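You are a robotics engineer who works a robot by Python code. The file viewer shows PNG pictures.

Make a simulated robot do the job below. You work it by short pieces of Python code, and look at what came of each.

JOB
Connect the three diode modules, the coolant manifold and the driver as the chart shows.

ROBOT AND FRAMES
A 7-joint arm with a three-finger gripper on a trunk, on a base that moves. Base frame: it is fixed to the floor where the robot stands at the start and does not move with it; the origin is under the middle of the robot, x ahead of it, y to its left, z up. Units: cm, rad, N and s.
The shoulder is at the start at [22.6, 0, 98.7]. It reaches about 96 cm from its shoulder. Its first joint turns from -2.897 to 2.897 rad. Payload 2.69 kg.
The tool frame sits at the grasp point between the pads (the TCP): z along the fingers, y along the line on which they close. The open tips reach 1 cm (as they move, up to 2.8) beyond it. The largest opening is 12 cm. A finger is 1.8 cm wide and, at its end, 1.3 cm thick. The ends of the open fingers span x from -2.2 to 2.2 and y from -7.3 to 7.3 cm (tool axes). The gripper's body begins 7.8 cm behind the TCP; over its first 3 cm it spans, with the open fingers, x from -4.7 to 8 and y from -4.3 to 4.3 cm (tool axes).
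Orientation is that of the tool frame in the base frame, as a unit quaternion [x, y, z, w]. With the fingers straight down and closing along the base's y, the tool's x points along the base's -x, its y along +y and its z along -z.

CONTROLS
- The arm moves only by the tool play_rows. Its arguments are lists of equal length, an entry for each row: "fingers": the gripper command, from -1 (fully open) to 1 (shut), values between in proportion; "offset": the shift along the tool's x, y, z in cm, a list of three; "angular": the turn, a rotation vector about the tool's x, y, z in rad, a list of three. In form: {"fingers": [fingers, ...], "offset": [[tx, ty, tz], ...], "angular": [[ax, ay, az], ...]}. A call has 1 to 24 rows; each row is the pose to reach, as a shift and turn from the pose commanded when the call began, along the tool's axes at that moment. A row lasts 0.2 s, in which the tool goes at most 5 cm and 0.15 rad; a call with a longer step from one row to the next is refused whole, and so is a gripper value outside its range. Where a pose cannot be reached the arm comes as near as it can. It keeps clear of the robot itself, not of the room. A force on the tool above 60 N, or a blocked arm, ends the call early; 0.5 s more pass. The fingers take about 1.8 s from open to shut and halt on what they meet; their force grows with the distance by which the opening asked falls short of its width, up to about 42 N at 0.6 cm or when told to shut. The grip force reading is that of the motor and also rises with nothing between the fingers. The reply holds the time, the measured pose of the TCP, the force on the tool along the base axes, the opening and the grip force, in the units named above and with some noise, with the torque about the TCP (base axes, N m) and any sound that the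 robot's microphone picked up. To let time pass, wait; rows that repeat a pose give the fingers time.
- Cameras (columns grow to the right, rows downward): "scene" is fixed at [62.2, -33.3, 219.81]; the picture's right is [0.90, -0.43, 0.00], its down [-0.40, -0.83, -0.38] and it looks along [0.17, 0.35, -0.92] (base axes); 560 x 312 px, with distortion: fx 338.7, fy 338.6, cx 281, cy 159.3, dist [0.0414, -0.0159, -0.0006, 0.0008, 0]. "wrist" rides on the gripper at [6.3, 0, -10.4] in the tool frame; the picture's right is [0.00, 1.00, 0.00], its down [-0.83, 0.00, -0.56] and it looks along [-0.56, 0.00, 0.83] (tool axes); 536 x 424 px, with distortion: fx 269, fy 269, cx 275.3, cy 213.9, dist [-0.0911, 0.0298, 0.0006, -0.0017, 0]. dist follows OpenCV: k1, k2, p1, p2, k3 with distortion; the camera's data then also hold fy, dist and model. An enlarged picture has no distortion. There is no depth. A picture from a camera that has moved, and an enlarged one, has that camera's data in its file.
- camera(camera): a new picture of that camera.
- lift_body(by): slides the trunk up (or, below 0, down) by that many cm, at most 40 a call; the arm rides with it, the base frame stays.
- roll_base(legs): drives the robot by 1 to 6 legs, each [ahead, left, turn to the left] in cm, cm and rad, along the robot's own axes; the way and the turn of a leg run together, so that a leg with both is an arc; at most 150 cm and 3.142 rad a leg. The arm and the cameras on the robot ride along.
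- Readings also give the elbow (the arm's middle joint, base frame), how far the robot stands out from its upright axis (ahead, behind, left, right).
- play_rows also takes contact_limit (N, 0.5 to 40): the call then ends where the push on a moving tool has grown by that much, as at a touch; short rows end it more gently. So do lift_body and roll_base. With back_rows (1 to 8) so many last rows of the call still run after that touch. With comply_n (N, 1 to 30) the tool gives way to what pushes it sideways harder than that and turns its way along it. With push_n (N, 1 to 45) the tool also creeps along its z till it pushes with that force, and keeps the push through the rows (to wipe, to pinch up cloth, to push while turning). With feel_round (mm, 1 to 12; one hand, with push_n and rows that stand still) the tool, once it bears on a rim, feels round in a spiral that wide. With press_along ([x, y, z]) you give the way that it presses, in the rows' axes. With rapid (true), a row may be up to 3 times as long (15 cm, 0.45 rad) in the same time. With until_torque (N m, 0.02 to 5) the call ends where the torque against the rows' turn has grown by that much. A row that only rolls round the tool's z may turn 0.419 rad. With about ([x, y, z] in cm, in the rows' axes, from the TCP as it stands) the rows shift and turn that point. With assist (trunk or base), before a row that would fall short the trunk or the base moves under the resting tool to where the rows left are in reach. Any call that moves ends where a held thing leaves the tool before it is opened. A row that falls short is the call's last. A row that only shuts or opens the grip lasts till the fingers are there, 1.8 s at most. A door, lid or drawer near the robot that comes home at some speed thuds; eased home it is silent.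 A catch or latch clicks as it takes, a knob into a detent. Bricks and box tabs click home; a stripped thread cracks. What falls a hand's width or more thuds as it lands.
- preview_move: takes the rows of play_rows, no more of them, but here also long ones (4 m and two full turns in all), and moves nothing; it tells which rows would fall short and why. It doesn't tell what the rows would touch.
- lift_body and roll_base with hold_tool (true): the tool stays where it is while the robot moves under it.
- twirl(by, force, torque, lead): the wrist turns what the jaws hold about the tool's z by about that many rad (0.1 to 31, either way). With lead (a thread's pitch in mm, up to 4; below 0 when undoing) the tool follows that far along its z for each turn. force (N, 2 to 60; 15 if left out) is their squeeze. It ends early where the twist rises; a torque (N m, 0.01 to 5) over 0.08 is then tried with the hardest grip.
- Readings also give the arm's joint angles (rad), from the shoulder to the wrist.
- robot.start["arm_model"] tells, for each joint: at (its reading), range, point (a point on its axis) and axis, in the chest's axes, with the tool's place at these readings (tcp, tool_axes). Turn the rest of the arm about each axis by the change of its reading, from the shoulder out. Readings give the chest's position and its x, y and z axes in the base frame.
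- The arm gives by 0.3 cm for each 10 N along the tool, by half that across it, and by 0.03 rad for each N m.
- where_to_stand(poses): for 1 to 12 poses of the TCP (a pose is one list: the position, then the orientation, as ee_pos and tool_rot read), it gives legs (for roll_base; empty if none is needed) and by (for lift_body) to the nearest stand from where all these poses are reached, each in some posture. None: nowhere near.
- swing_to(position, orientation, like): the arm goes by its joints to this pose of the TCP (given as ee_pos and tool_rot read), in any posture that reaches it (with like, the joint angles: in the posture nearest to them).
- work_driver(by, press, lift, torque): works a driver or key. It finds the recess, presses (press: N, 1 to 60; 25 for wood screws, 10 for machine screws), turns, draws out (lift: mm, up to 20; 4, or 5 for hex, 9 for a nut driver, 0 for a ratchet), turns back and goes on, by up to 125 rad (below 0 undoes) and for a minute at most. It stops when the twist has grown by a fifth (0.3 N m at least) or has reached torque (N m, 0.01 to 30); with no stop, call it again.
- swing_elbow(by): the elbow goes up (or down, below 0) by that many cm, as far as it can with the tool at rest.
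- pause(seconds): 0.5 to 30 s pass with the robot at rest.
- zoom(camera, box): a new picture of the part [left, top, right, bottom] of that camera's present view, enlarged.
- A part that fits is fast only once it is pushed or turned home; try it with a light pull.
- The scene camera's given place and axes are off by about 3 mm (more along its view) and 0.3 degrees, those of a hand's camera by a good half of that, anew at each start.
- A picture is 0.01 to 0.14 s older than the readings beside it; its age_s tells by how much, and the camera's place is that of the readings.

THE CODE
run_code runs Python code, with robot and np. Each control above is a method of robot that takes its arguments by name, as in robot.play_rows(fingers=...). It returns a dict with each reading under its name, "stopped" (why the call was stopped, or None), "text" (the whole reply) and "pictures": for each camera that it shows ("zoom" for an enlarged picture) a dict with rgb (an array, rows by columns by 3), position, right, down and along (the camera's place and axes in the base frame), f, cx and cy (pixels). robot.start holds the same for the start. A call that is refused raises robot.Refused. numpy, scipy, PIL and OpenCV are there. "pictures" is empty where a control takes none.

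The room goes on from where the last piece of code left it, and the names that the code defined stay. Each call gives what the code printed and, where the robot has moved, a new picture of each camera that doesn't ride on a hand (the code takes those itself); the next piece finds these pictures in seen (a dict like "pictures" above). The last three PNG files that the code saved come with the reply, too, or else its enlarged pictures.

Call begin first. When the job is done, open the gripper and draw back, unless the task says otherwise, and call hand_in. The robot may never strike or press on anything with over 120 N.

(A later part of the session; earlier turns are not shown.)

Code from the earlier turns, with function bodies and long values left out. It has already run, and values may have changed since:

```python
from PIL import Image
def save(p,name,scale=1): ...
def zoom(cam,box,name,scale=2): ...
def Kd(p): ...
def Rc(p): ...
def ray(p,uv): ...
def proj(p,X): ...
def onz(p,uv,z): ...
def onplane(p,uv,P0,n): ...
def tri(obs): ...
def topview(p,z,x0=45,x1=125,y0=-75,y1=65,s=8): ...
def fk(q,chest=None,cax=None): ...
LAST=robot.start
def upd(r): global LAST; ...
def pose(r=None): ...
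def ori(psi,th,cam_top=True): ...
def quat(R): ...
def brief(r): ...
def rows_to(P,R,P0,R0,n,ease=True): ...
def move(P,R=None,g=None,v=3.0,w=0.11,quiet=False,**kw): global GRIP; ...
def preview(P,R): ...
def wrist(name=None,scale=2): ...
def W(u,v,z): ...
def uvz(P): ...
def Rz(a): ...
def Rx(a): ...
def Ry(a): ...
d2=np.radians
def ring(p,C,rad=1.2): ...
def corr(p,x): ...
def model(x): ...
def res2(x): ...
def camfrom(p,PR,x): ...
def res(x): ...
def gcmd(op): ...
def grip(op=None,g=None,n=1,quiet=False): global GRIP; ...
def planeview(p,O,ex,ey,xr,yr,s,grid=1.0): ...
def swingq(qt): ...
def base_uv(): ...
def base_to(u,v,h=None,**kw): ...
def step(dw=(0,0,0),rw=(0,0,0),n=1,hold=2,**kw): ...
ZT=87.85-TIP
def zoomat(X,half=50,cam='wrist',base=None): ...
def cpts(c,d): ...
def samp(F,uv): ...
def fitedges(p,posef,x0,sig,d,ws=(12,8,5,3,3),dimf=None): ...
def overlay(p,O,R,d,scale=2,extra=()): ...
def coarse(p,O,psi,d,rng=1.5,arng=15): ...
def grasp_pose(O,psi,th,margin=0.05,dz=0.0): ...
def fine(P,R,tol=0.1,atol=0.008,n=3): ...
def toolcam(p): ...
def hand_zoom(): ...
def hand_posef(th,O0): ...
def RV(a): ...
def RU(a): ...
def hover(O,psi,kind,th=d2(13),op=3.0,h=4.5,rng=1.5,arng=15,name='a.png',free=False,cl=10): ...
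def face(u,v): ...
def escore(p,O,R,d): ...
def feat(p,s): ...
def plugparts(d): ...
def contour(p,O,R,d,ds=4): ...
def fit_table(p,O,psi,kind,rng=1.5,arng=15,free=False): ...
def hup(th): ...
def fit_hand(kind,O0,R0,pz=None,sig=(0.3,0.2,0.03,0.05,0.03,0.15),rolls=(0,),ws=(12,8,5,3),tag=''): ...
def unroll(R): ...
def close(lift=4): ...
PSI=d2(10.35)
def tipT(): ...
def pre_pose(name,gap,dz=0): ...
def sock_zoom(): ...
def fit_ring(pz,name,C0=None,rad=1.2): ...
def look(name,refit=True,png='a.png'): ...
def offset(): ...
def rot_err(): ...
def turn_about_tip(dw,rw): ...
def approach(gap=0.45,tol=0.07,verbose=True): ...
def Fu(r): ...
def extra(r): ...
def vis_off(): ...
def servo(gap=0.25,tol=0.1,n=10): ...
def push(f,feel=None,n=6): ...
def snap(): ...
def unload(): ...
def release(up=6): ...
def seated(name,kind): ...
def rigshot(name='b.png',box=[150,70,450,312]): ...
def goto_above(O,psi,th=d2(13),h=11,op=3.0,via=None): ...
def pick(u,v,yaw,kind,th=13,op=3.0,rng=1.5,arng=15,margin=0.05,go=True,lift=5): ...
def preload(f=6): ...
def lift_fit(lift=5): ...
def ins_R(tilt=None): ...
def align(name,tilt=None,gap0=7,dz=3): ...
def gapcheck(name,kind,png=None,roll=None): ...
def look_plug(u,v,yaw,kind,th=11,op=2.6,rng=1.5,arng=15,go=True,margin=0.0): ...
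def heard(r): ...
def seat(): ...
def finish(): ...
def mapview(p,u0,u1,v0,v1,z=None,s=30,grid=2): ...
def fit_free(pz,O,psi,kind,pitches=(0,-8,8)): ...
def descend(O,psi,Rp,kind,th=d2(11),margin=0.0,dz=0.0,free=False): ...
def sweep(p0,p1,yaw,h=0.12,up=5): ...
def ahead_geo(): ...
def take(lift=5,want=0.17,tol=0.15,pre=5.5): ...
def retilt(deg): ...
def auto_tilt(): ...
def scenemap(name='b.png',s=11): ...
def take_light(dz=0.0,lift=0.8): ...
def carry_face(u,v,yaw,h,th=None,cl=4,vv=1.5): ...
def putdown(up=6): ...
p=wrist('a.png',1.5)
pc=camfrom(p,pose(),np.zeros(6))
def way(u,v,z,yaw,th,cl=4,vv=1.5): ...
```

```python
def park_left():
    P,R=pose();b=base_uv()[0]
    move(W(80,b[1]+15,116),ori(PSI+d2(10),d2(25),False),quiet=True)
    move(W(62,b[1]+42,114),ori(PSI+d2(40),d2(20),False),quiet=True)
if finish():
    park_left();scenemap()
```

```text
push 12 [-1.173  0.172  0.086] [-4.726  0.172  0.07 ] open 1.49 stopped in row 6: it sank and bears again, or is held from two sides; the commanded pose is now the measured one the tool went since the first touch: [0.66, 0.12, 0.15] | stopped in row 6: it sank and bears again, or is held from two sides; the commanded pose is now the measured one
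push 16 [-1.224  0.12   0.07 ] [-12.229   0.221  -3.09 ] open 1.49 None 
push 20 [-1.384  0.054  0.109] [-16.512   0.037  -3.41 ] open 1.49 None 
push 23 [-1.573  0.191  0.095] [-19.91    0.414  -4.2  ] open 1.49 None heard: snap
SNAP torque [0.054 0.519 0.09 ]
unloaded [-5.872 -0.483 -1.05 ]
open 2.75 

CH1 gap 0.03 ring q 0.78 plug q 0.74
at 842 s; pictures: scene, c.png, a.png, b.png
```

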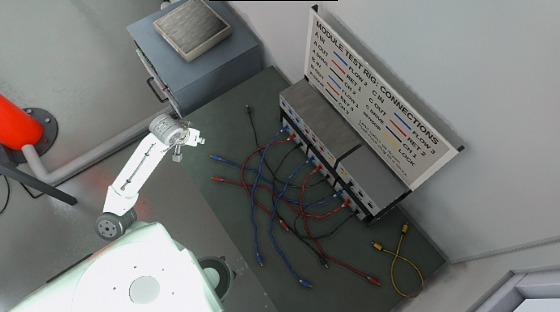

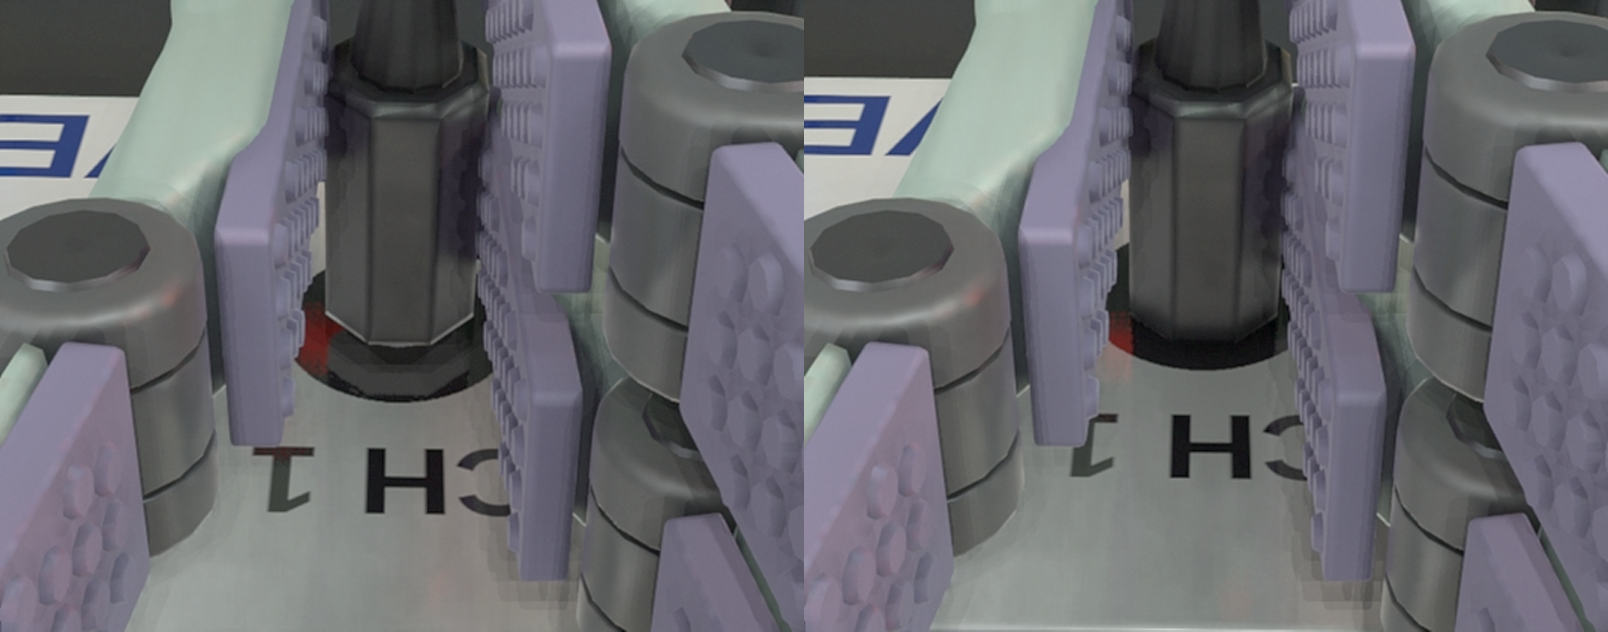

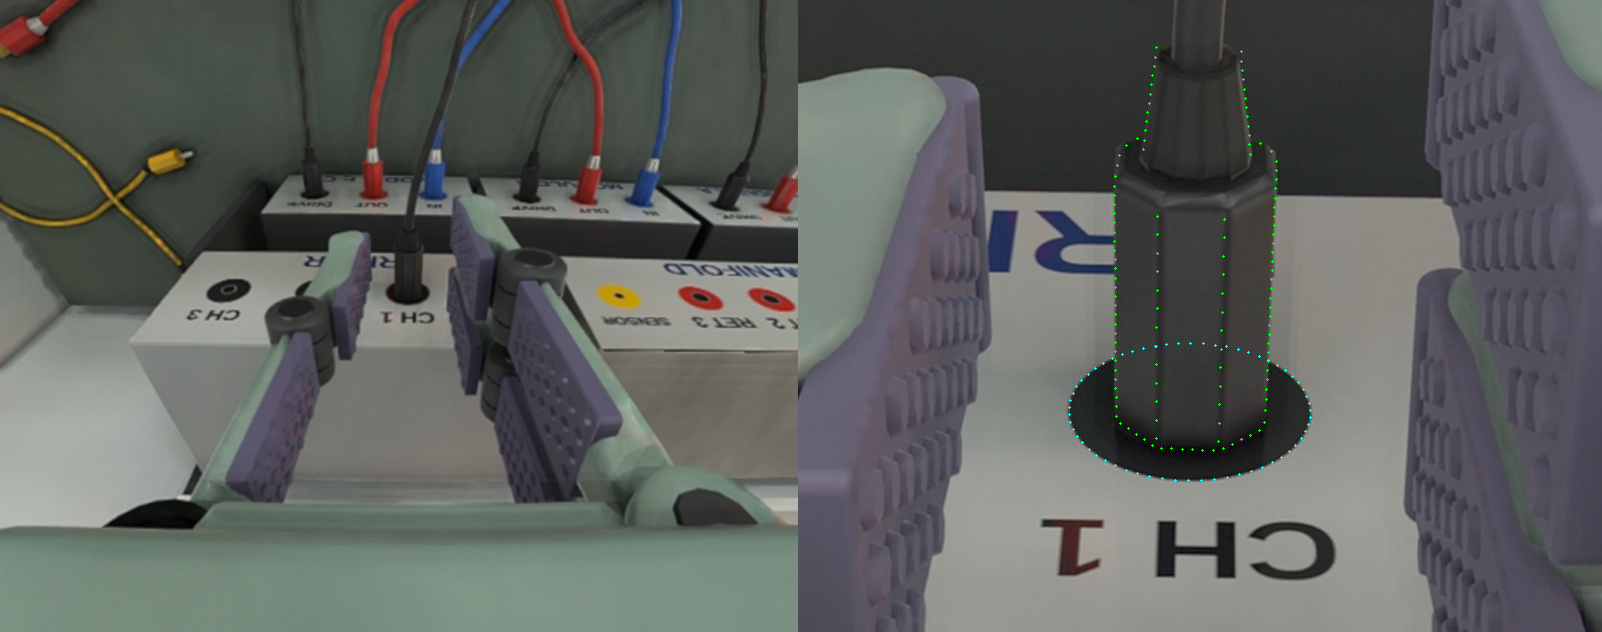

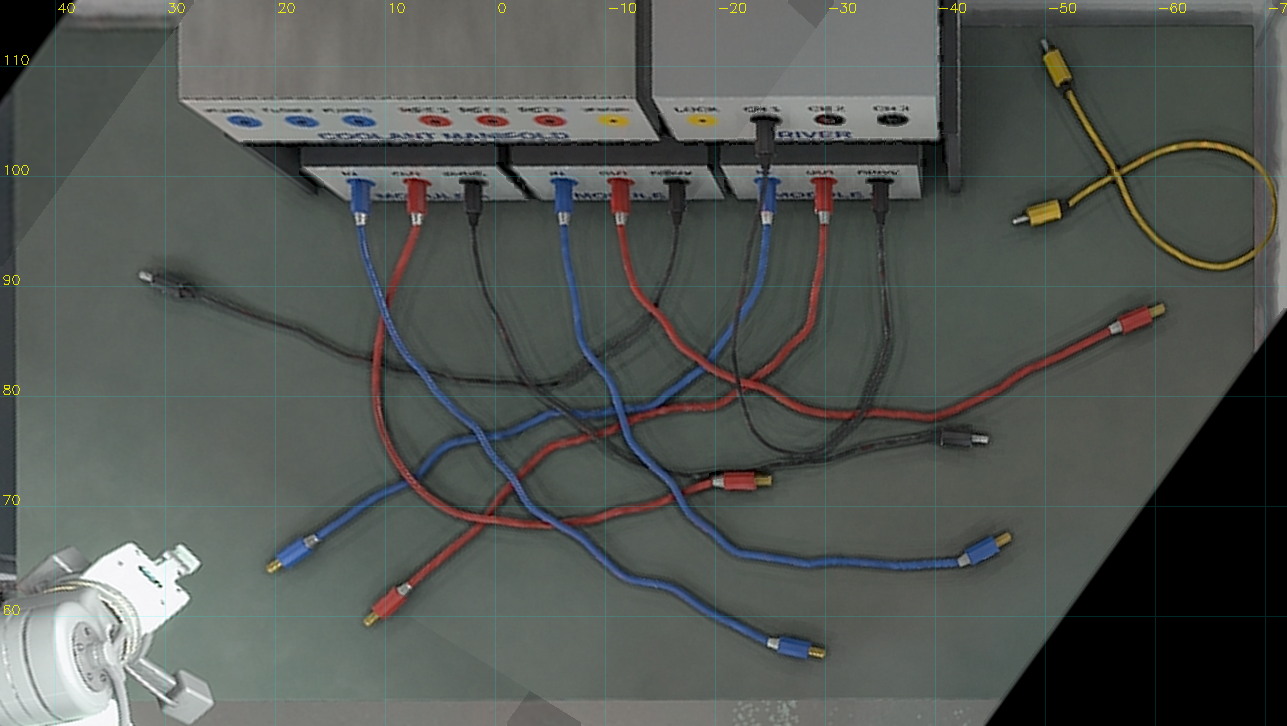

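```python
move(W(66,-25,112),ori(PSI-d2(30),d2(15),False),quiet=True)
move(W(74,-48,102),ori(PSI-d2(90),d2(3),False),quiet=True)
sweep((77.3,-47.5),(82.8,-47.0),-90)
look_plug(76.3,-43.1,-92,'black',th=8,go=False,margin=0.1)
```

```text
touch True [ 77.566 -47.346  87.73 ]
None [ 82.987 -46.882  87.87 ]
black face [ 76.588 -42.895  86.195] yaw(rel) -95.5 pitch -0.0 roll 3.1 q 0.77 s 0.295
at 866 s; pictures: scene, b.png
```

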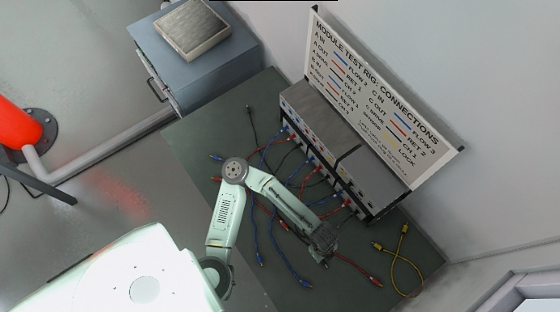

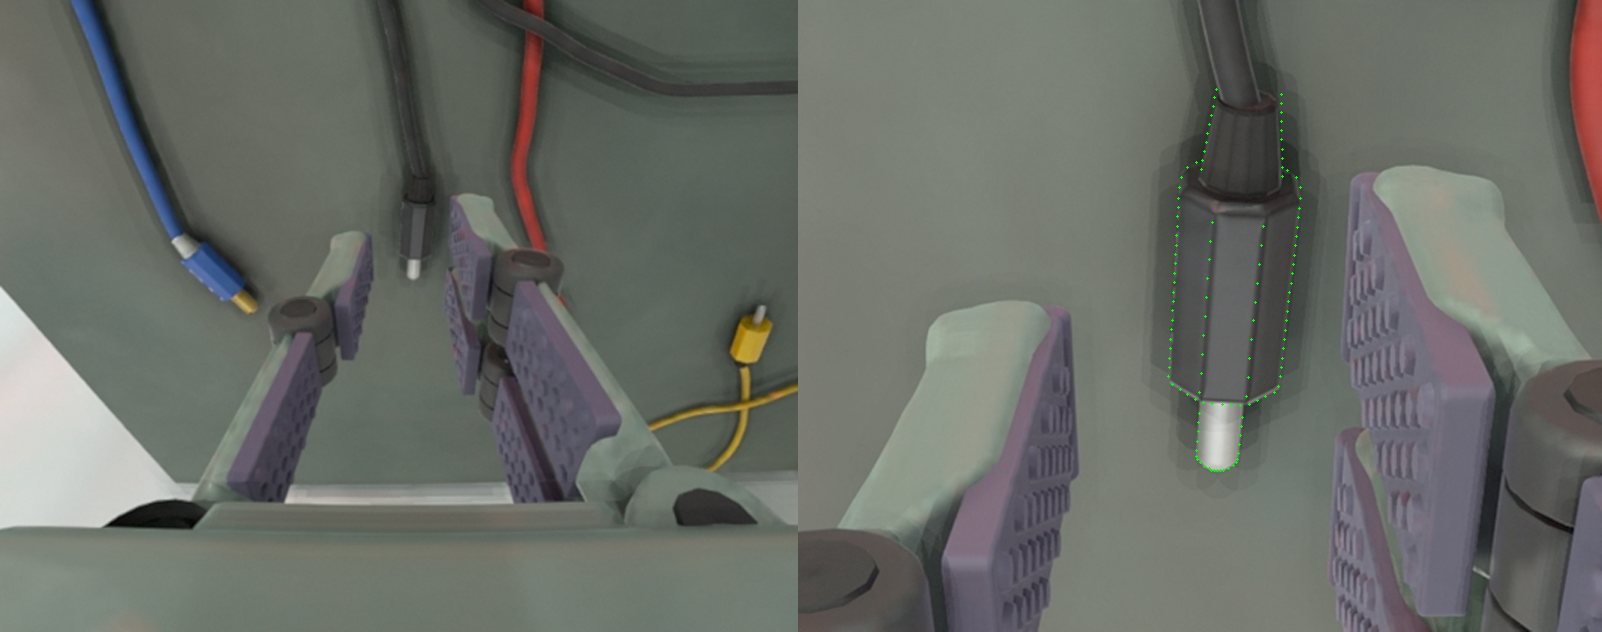

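```python
take(3,want=0.2,tol=0.16)
way(71,-37,96,-90,8);way(70,-31,108,-65,15)
zs=rigshot('a.png')
way(80,-30,113,-30,20)
zs=rigshot('b.png')
```

```text
touch True [ 0.227 -0.15   0.027]
hand open: face [-2.426 -0.149  2.576] tip [-3.902 -0.146  2.774] lean 7.6 yaw 0.1 ahead 2.75 up -2.23 q 0.72 s 0.271
preload [1.73, -1.67, 7.85] 5 z 88.11
hand pre: face [-2.539 -0.085  2.562] tip [-4.016 -0.078  2.758] lean 7.6 yaw 0.3 ahead 2.85 up -2.21 q 0.74 s 0.263
lead over fingers 0.18
grip 1.47 41.3 [2.61, 0.71, 4.74]
lifted: opening 1.47 41.8 [0.11, 0.06, 0.39] None
hand shut: face [-2.658 -0.013  2.575] tip [-4.14  -0.036  2.732] lean 6.1 yaw -0.9 ahead 2.92 up -2.28 q 0.71 s 0.298
  way [ 71.288 -37.193  95.88 ] F [ 0.152  0.277 -0.6  ] open 1.47 q [-0.988, 1.756, 1.136, 2.351, -2.028, -1.599, 0.115] elbow [ 64.211   0.593 111.65 ]
  way [ 69.805 -30.782 107.93 ] F [ 0.823  0.053 -1.2  ] open 1.47 q [-1.253, 1.817, 0.789, 2.26, -2.271, -1.689, -0.131] elbow [ 55.228   5.172 115.31 ]
  way [ 80.023 -30.107 113.01 ] F [-0.305 -0.554 -0.2  ] open 1.47 q [-1.196, 1.981, 0.881, 2.016, -2.091, -1.642, -0.557] elbow [ 56.354   2.211 120.42 ]
at 898 s; pictures: scene, c.png, a.png, b.png
```

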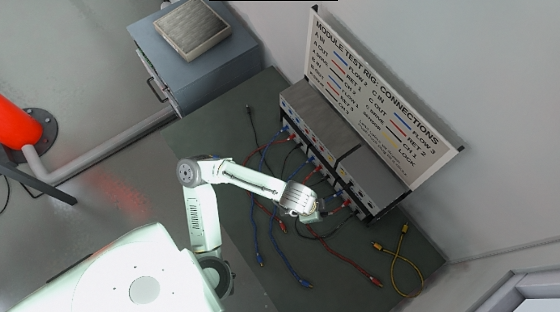

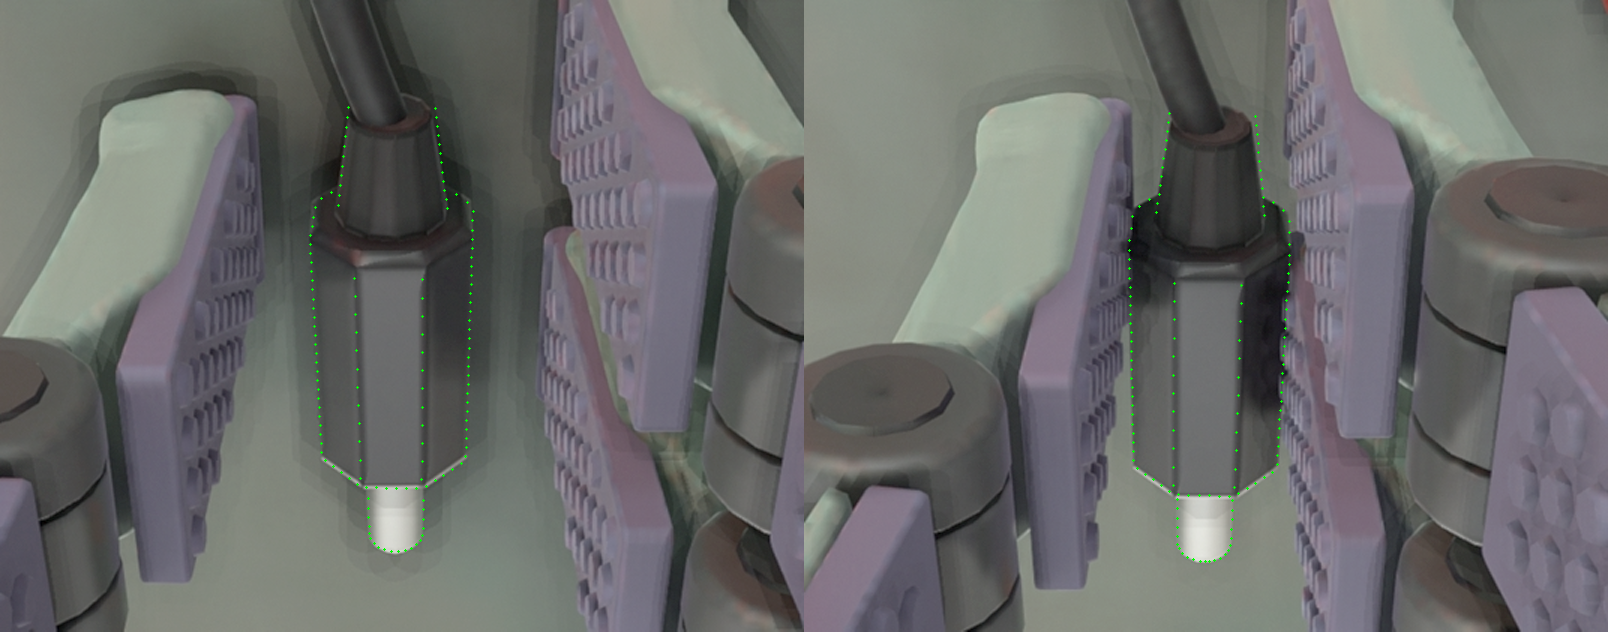

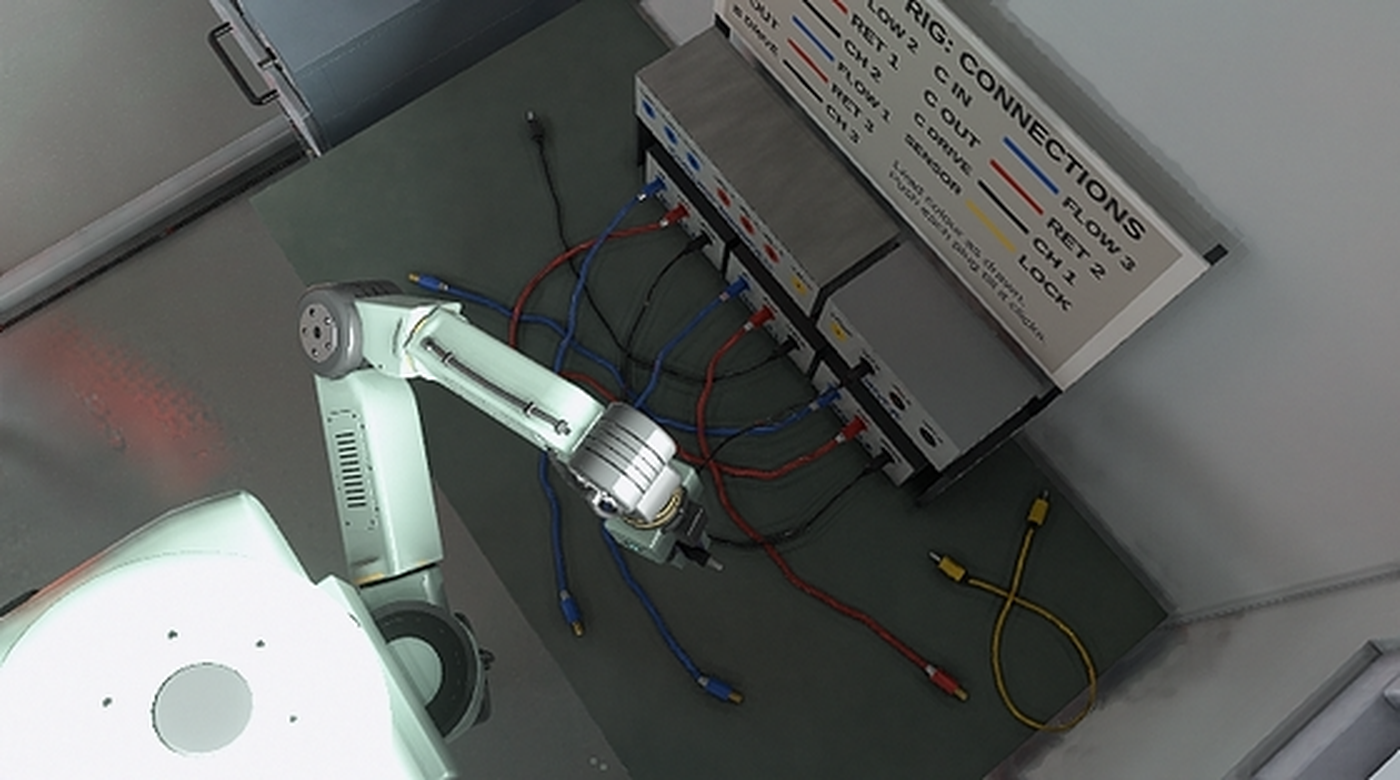

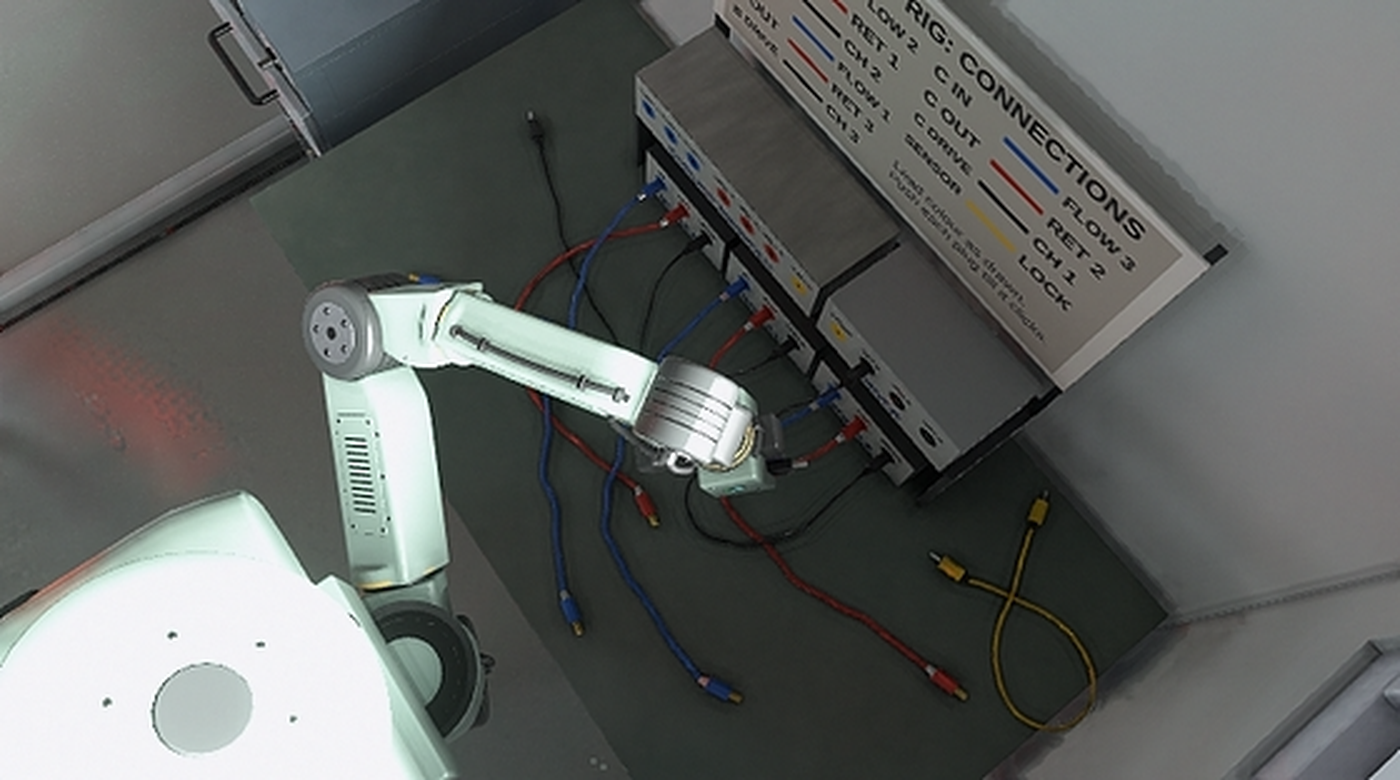

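```python
align('CH2',7.0,gap0=5,dz=4)
```

```text
q [-0.806, 2.002, 1.264, 1.637, -1.936, -1.754, -0.963] elbow [ 66.554  -5.893 119.91 ] open 1.47
hand now: face [-2.659 -0.048  2.574] tip [-4.14  -0.09   2.733] lean 6.1 yaw -1.6 ahead 2.92 up -2.28 q 0.64 s 0.319
CH2 hole-tip (u,v,z) [ 2.461  0.037 -0.081] ring q 1.0 ring-map [-0.083 -0.017 -0.029] axis [ 1.    -0.014  0.012]
  vis [2.32  0.036 0.03 ] 1.0
  vis [ 1.669  0.007 -0.039] 1.0
  vis [ 1.14  -0.005 -0.059] 0.92
  vis [ 0.531 -0.061  0.016] 0.9
  vis [0.433 0.034 0.013] 0.78
  vis [ 0.291  0.018 -0.08 ] 0.77
at 908 s; pictures: scene, a.png, b.png
```

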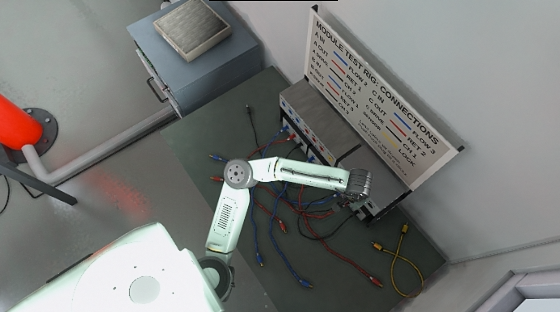

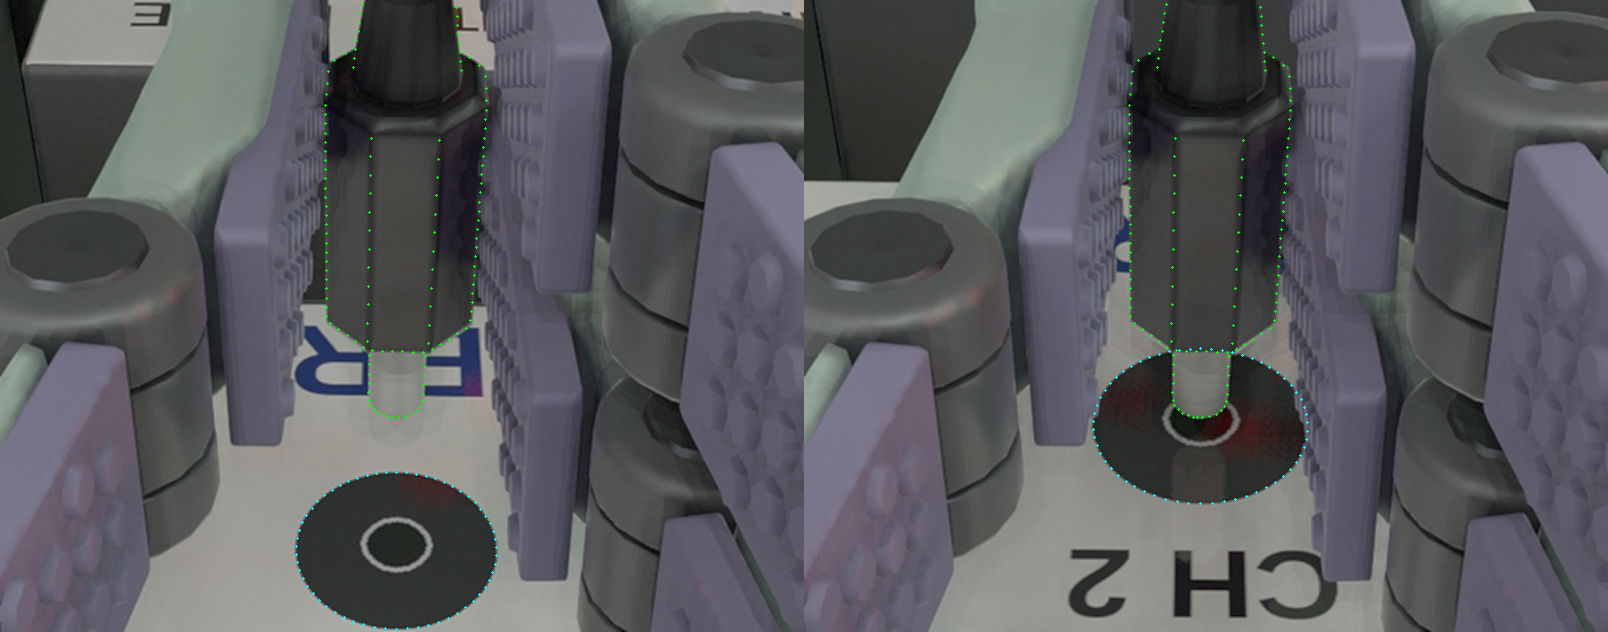

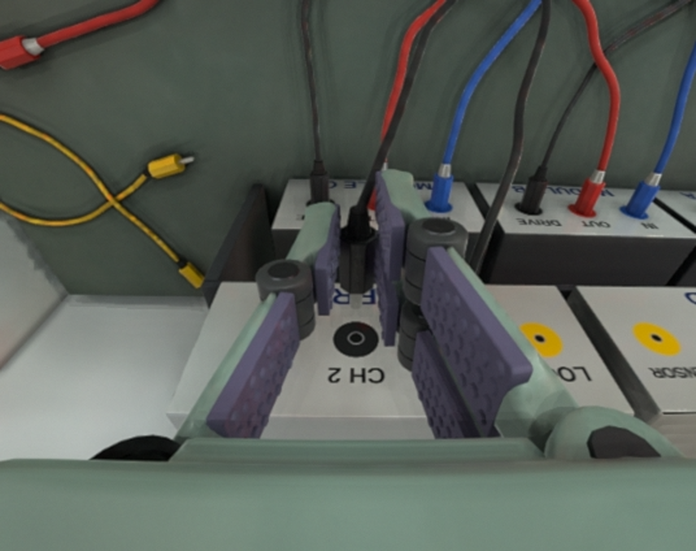

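```python
if finish():
    park_left();scenemap()
```

```text
push 12 [-1.511  0.218  0.337] [-6.97   0.521 -0.79 ] open 1.47 None the tool went since the first touch: [0.54, -0.08, -0.02]
push 16 [-1.768  0.024  0.19 ] [-11.142  13.075   4.8  ] open 1.47 None heard: snap
push 20 [-1.78   0.026  0.245] [-18.252  13.997   3.93 ] open 1.47 None 
SNAP torque [0.363 0.32  0.47 ]
unloaded [-4.351  4.342  3.23 ]
open 2.77 

CH2 gap 0.02 ring q 0.78 plug q 0.79
at 946 s; pictures: scene, c.png, a.png, b.png
```

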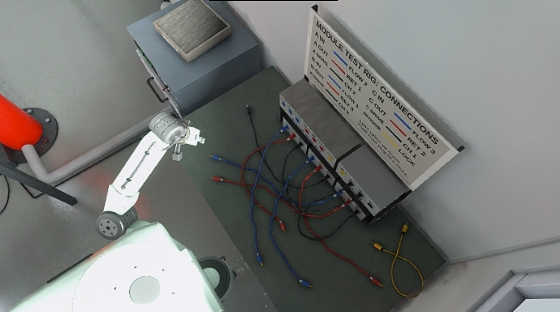

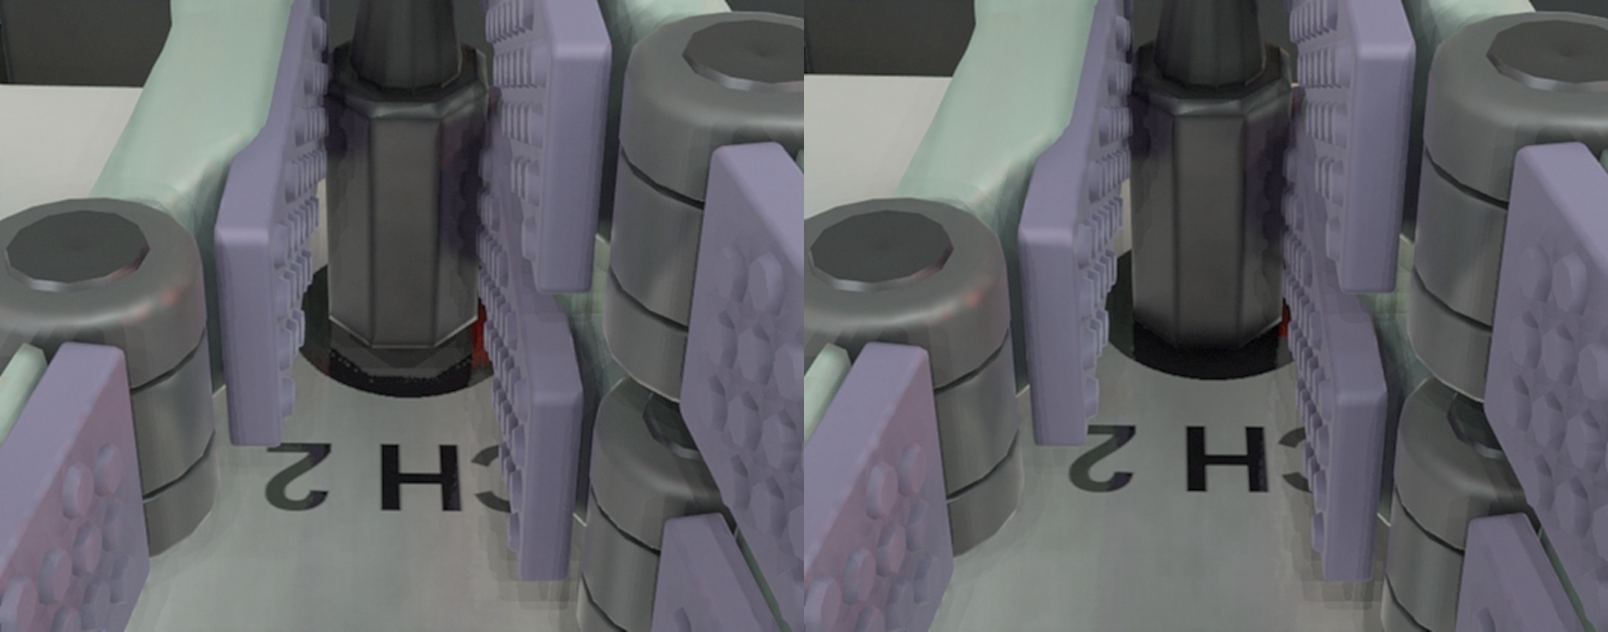

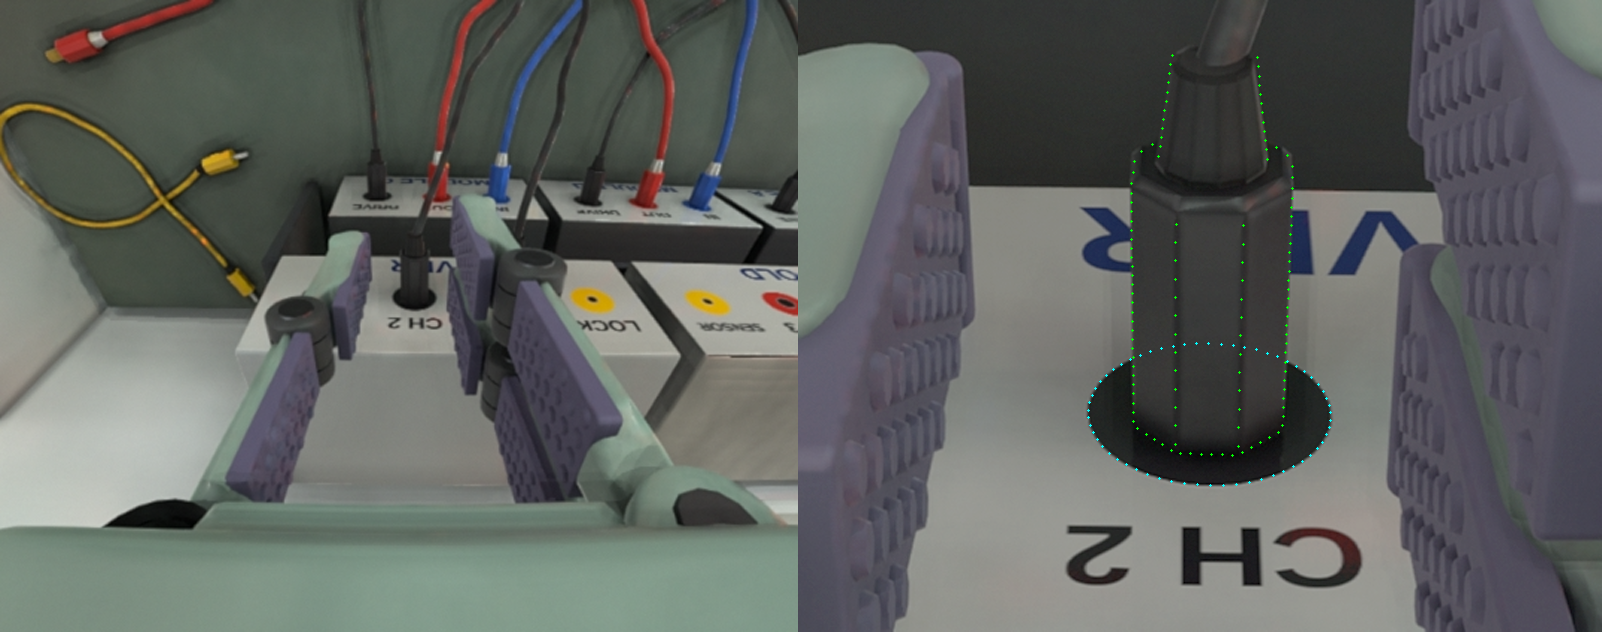

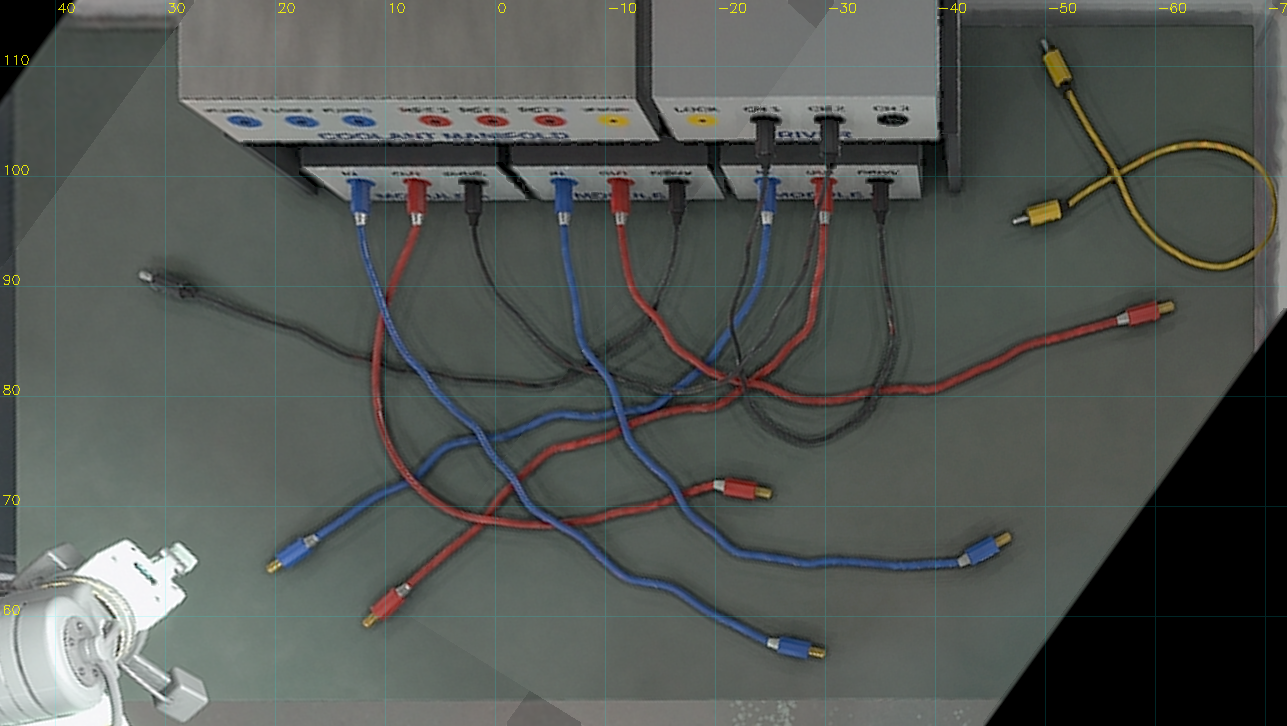

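```python
def relieve(lim=3.0):
    for i in range(6):
        f=Fu(LAST)
        if abs(f[1])<lim and abs(f[2])<lim+1: break
        step(W(0,*np.clip(f[1:]*0.012,-0.15,0.15)),hold=2)
    if i: print('relieved',Fu(LAST))
def seat(feel=3):
    r=push(11,feel=feel);ims=[snap()];ok=heard(r)
    if not ok and offset()[0]>-0.35:
        Image.fromarray(np.hstack(ims)).save('c.png');print('NOT IN');return False
    for f in (16,20,23,26):
        if np.abs(Fu(LAST)[1:]).max()>5: relieve()
        r=push(f,n=6);ok=ok or heard(r)
        if ok and f>=20: break
    ims.append(snap());Image.fromarray(np.hstack(ims)).save('c.png');print('SNAP' if ok else 'NO SNAP','torque',uvz(r['wrist_torque']));return ok
move(W(68,-30,112),ori(PSI-d2(20),d2(15),False),quiet=True)
base_to(18,-15)
look_plug(66.6,-45.4,-62,'blue',th=8,margin=0.1)
brief(LAST)
```

```text
t=951.8 p=[69.34, -6.21, 111.83] F=[0.1, -0.6, -0.1] open=2.77 g=0.0 q=[-1.325, 1.986, 0.654, 2.262, -2.299, -1.73, -0.918] el=[46.98, 23.92, 120.85]
  base (array([ 18.213, -15.047]), 0.168) tool [ 67.096 -18.567 111.83 ]
t=954.3 p=[71.71, -30.58, 99.5] F=[-0.2, 1.4, 0.1] open=2.64 g=0.1 q=[-0.393, 1.904, 1.154, 2.197, -1.983, -1.592, -0.834] el=[72.77, 7.46, 116.76]
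  joints allow a turn about the tool's z of: [3.84, -2.269]
  err 0.53 cm 0.003 rad
above: q [-0.393, 1.904, 1.154, 2.197, -1.983, -1.592, -0.834] elbow [ 72.926  -5.735 116.76 ]
t=957.6 p=[72.49, -30.91, 92.44] F=[-0.2, 0.1, -0.6] open=2.64 g=0.1 q=[-0.38, 1.827, 1.321, 2.271, -1.819, -1.499, -0.857] el=[73.89, 7.62, 114.03]
  joints allow a turn about the tool's z of: [3.84, -2.269]
  err 0.50 cm 0.005 rad
blue face [ 66.753 -45.046  86.2  ] yaw(rel) -62.0 pitch -0.0 roll -4.5 q 0.81 s 0.405
t=958.1 p=[72.46, -30.88, 92.47] F=[0.4, 0.2, 0.6] open=2.64 g=0.1 q=[-0.382, 1.827, 1.319, 2.272, -1.82, -1.501, -0.857] el=[73.89, 7.62, 114.03]
  mean force: [0.0, -0.02, 0.03]
at 958 s; pictures: scene, b.png
```

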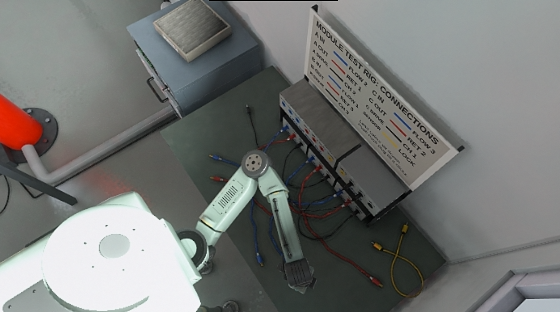

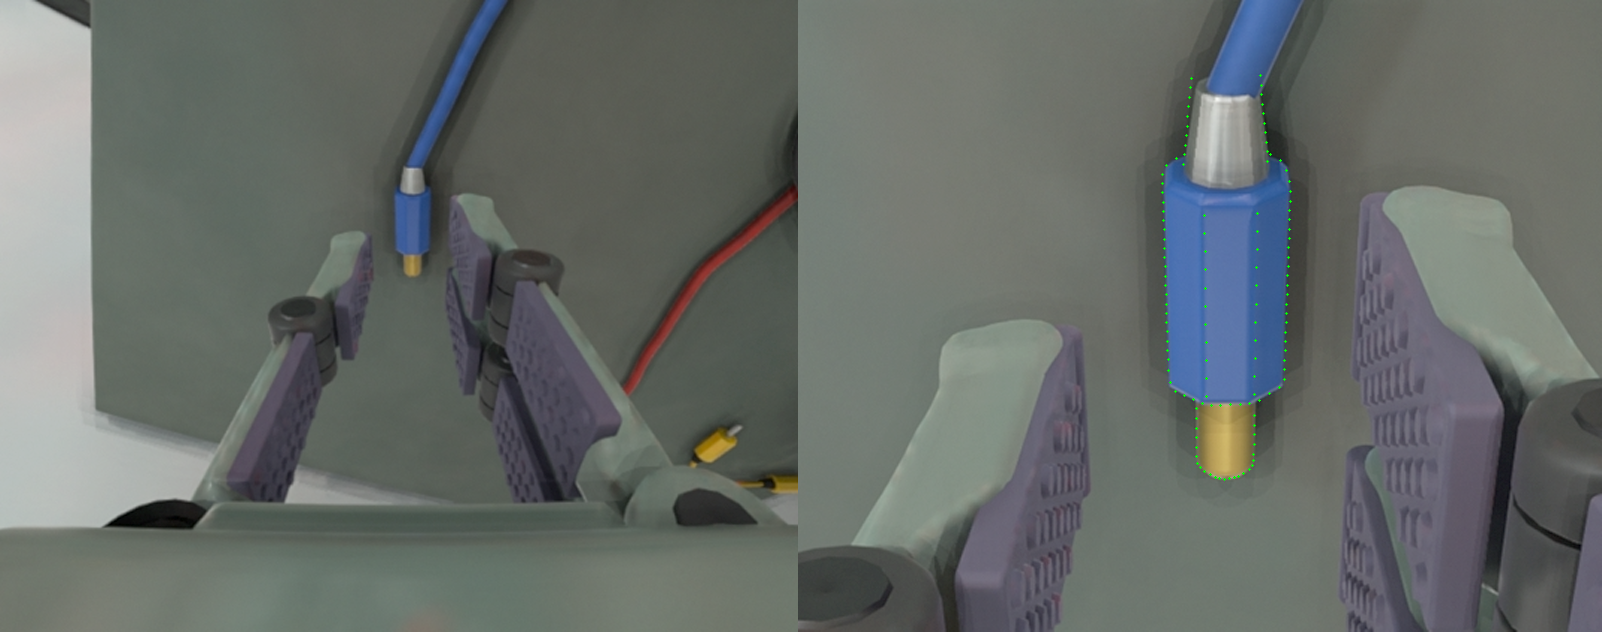

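```python
take(4,want=0.18,tol=0.16)
way(69,-33,105,-55,12);way(73,-14,116,-30,25);way(82,6,116,-5,25)
align('FLOW1',None,gap0=6,dz=4)
zs=rigshot('c.png')
```

```text
touch True [0.11  0.042 0.127]
hand open: face [-2.201 -0.119  2.349] tip [-3.676 -0.127  2.562] lean 8.2 yaw -0.3 ahead 2.51 up -2.01 q 0.75 s 0.394
preload [1.71, -2.84, 7.27] 5 z 88.24
hand pre: face [-2.215 -0.103  2.347] tip [-3.69  -0.111  2.562] lean 8.3 yaw -0.3 ahead 2.53 up -2.0 q 0.72 s 0.4
lead over fingers 0.03
grip 1.48 42.0 [0.84, 0.71, 4.97]
lifted: opening 1.48 41.4 [0.11, 0.08, -0.13] None
hand shut: face [-2.492 -0.012  2.447] tip [-3.97  -0.034  2.64 ] lean 7.5 yaw -0.9 ahead 2.79 up -2.1 q 0.71 s 0.361
  way [ 68.901 -32.731 104.93 ] F [ 0.152  0.277 -0.3  ] open 1.48 q [-0.731, 1.857, 0.923, 2.227, -2.079, -1.709, -0.719] elbow [ 68.236   5.205 115.61 ]
  way [ 73.018 -14.139 115.95 ] F [ 0.697 -0.636 -0.2  ] open 1.48 q [-1.33, 1.848, 0.639, 2.11, -2.138, -1.754, -0.557] elbow [ 51.101  17.199 116.19 ]
  way [ 81.931   5.723 116.01 ] F [-0.411 -0.027  0.1  ] open 1.48 q [-1.511, 1.845, 0.855, 1.773, -1.883, -1.773, -0.374] elbow [ 45.999  18.426 115.77 ]
q [-1.222, 1.859, 1.213, 1.279, -1.747, -1.859, -0.173] elbow [ 55.988  15.9   114.97 ] open 1.48
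hand now: face [-2.481 -0.045  2.447] tip [-3.958 -0.084  2.637] lean 7.3 yaw -1.5 ahead 2.77 up -2.11 q 0.69 s 0.358
FLOW1 hole-tip (u,v,z) [ 2.727 -0.066 -0.24 ] ring q 1.0 ring-map [ 0.061 -0.062 -0.123] axis [ 1.    -0.012  0.   ]
  vis [ 2.586 -0.066 -0.129] 1.0
  vis [ 2.049  0.046 -0.079] 1.0
  vis [ 1.345 -0.035 -0.045] 0.91
  vis [ 0.713 -0.093 -0.034] 0.82
  vis [0.385 0.03  0.01 ] 0.71
at 1011 s; pictures: scene, a.png, b.png, c.png
```

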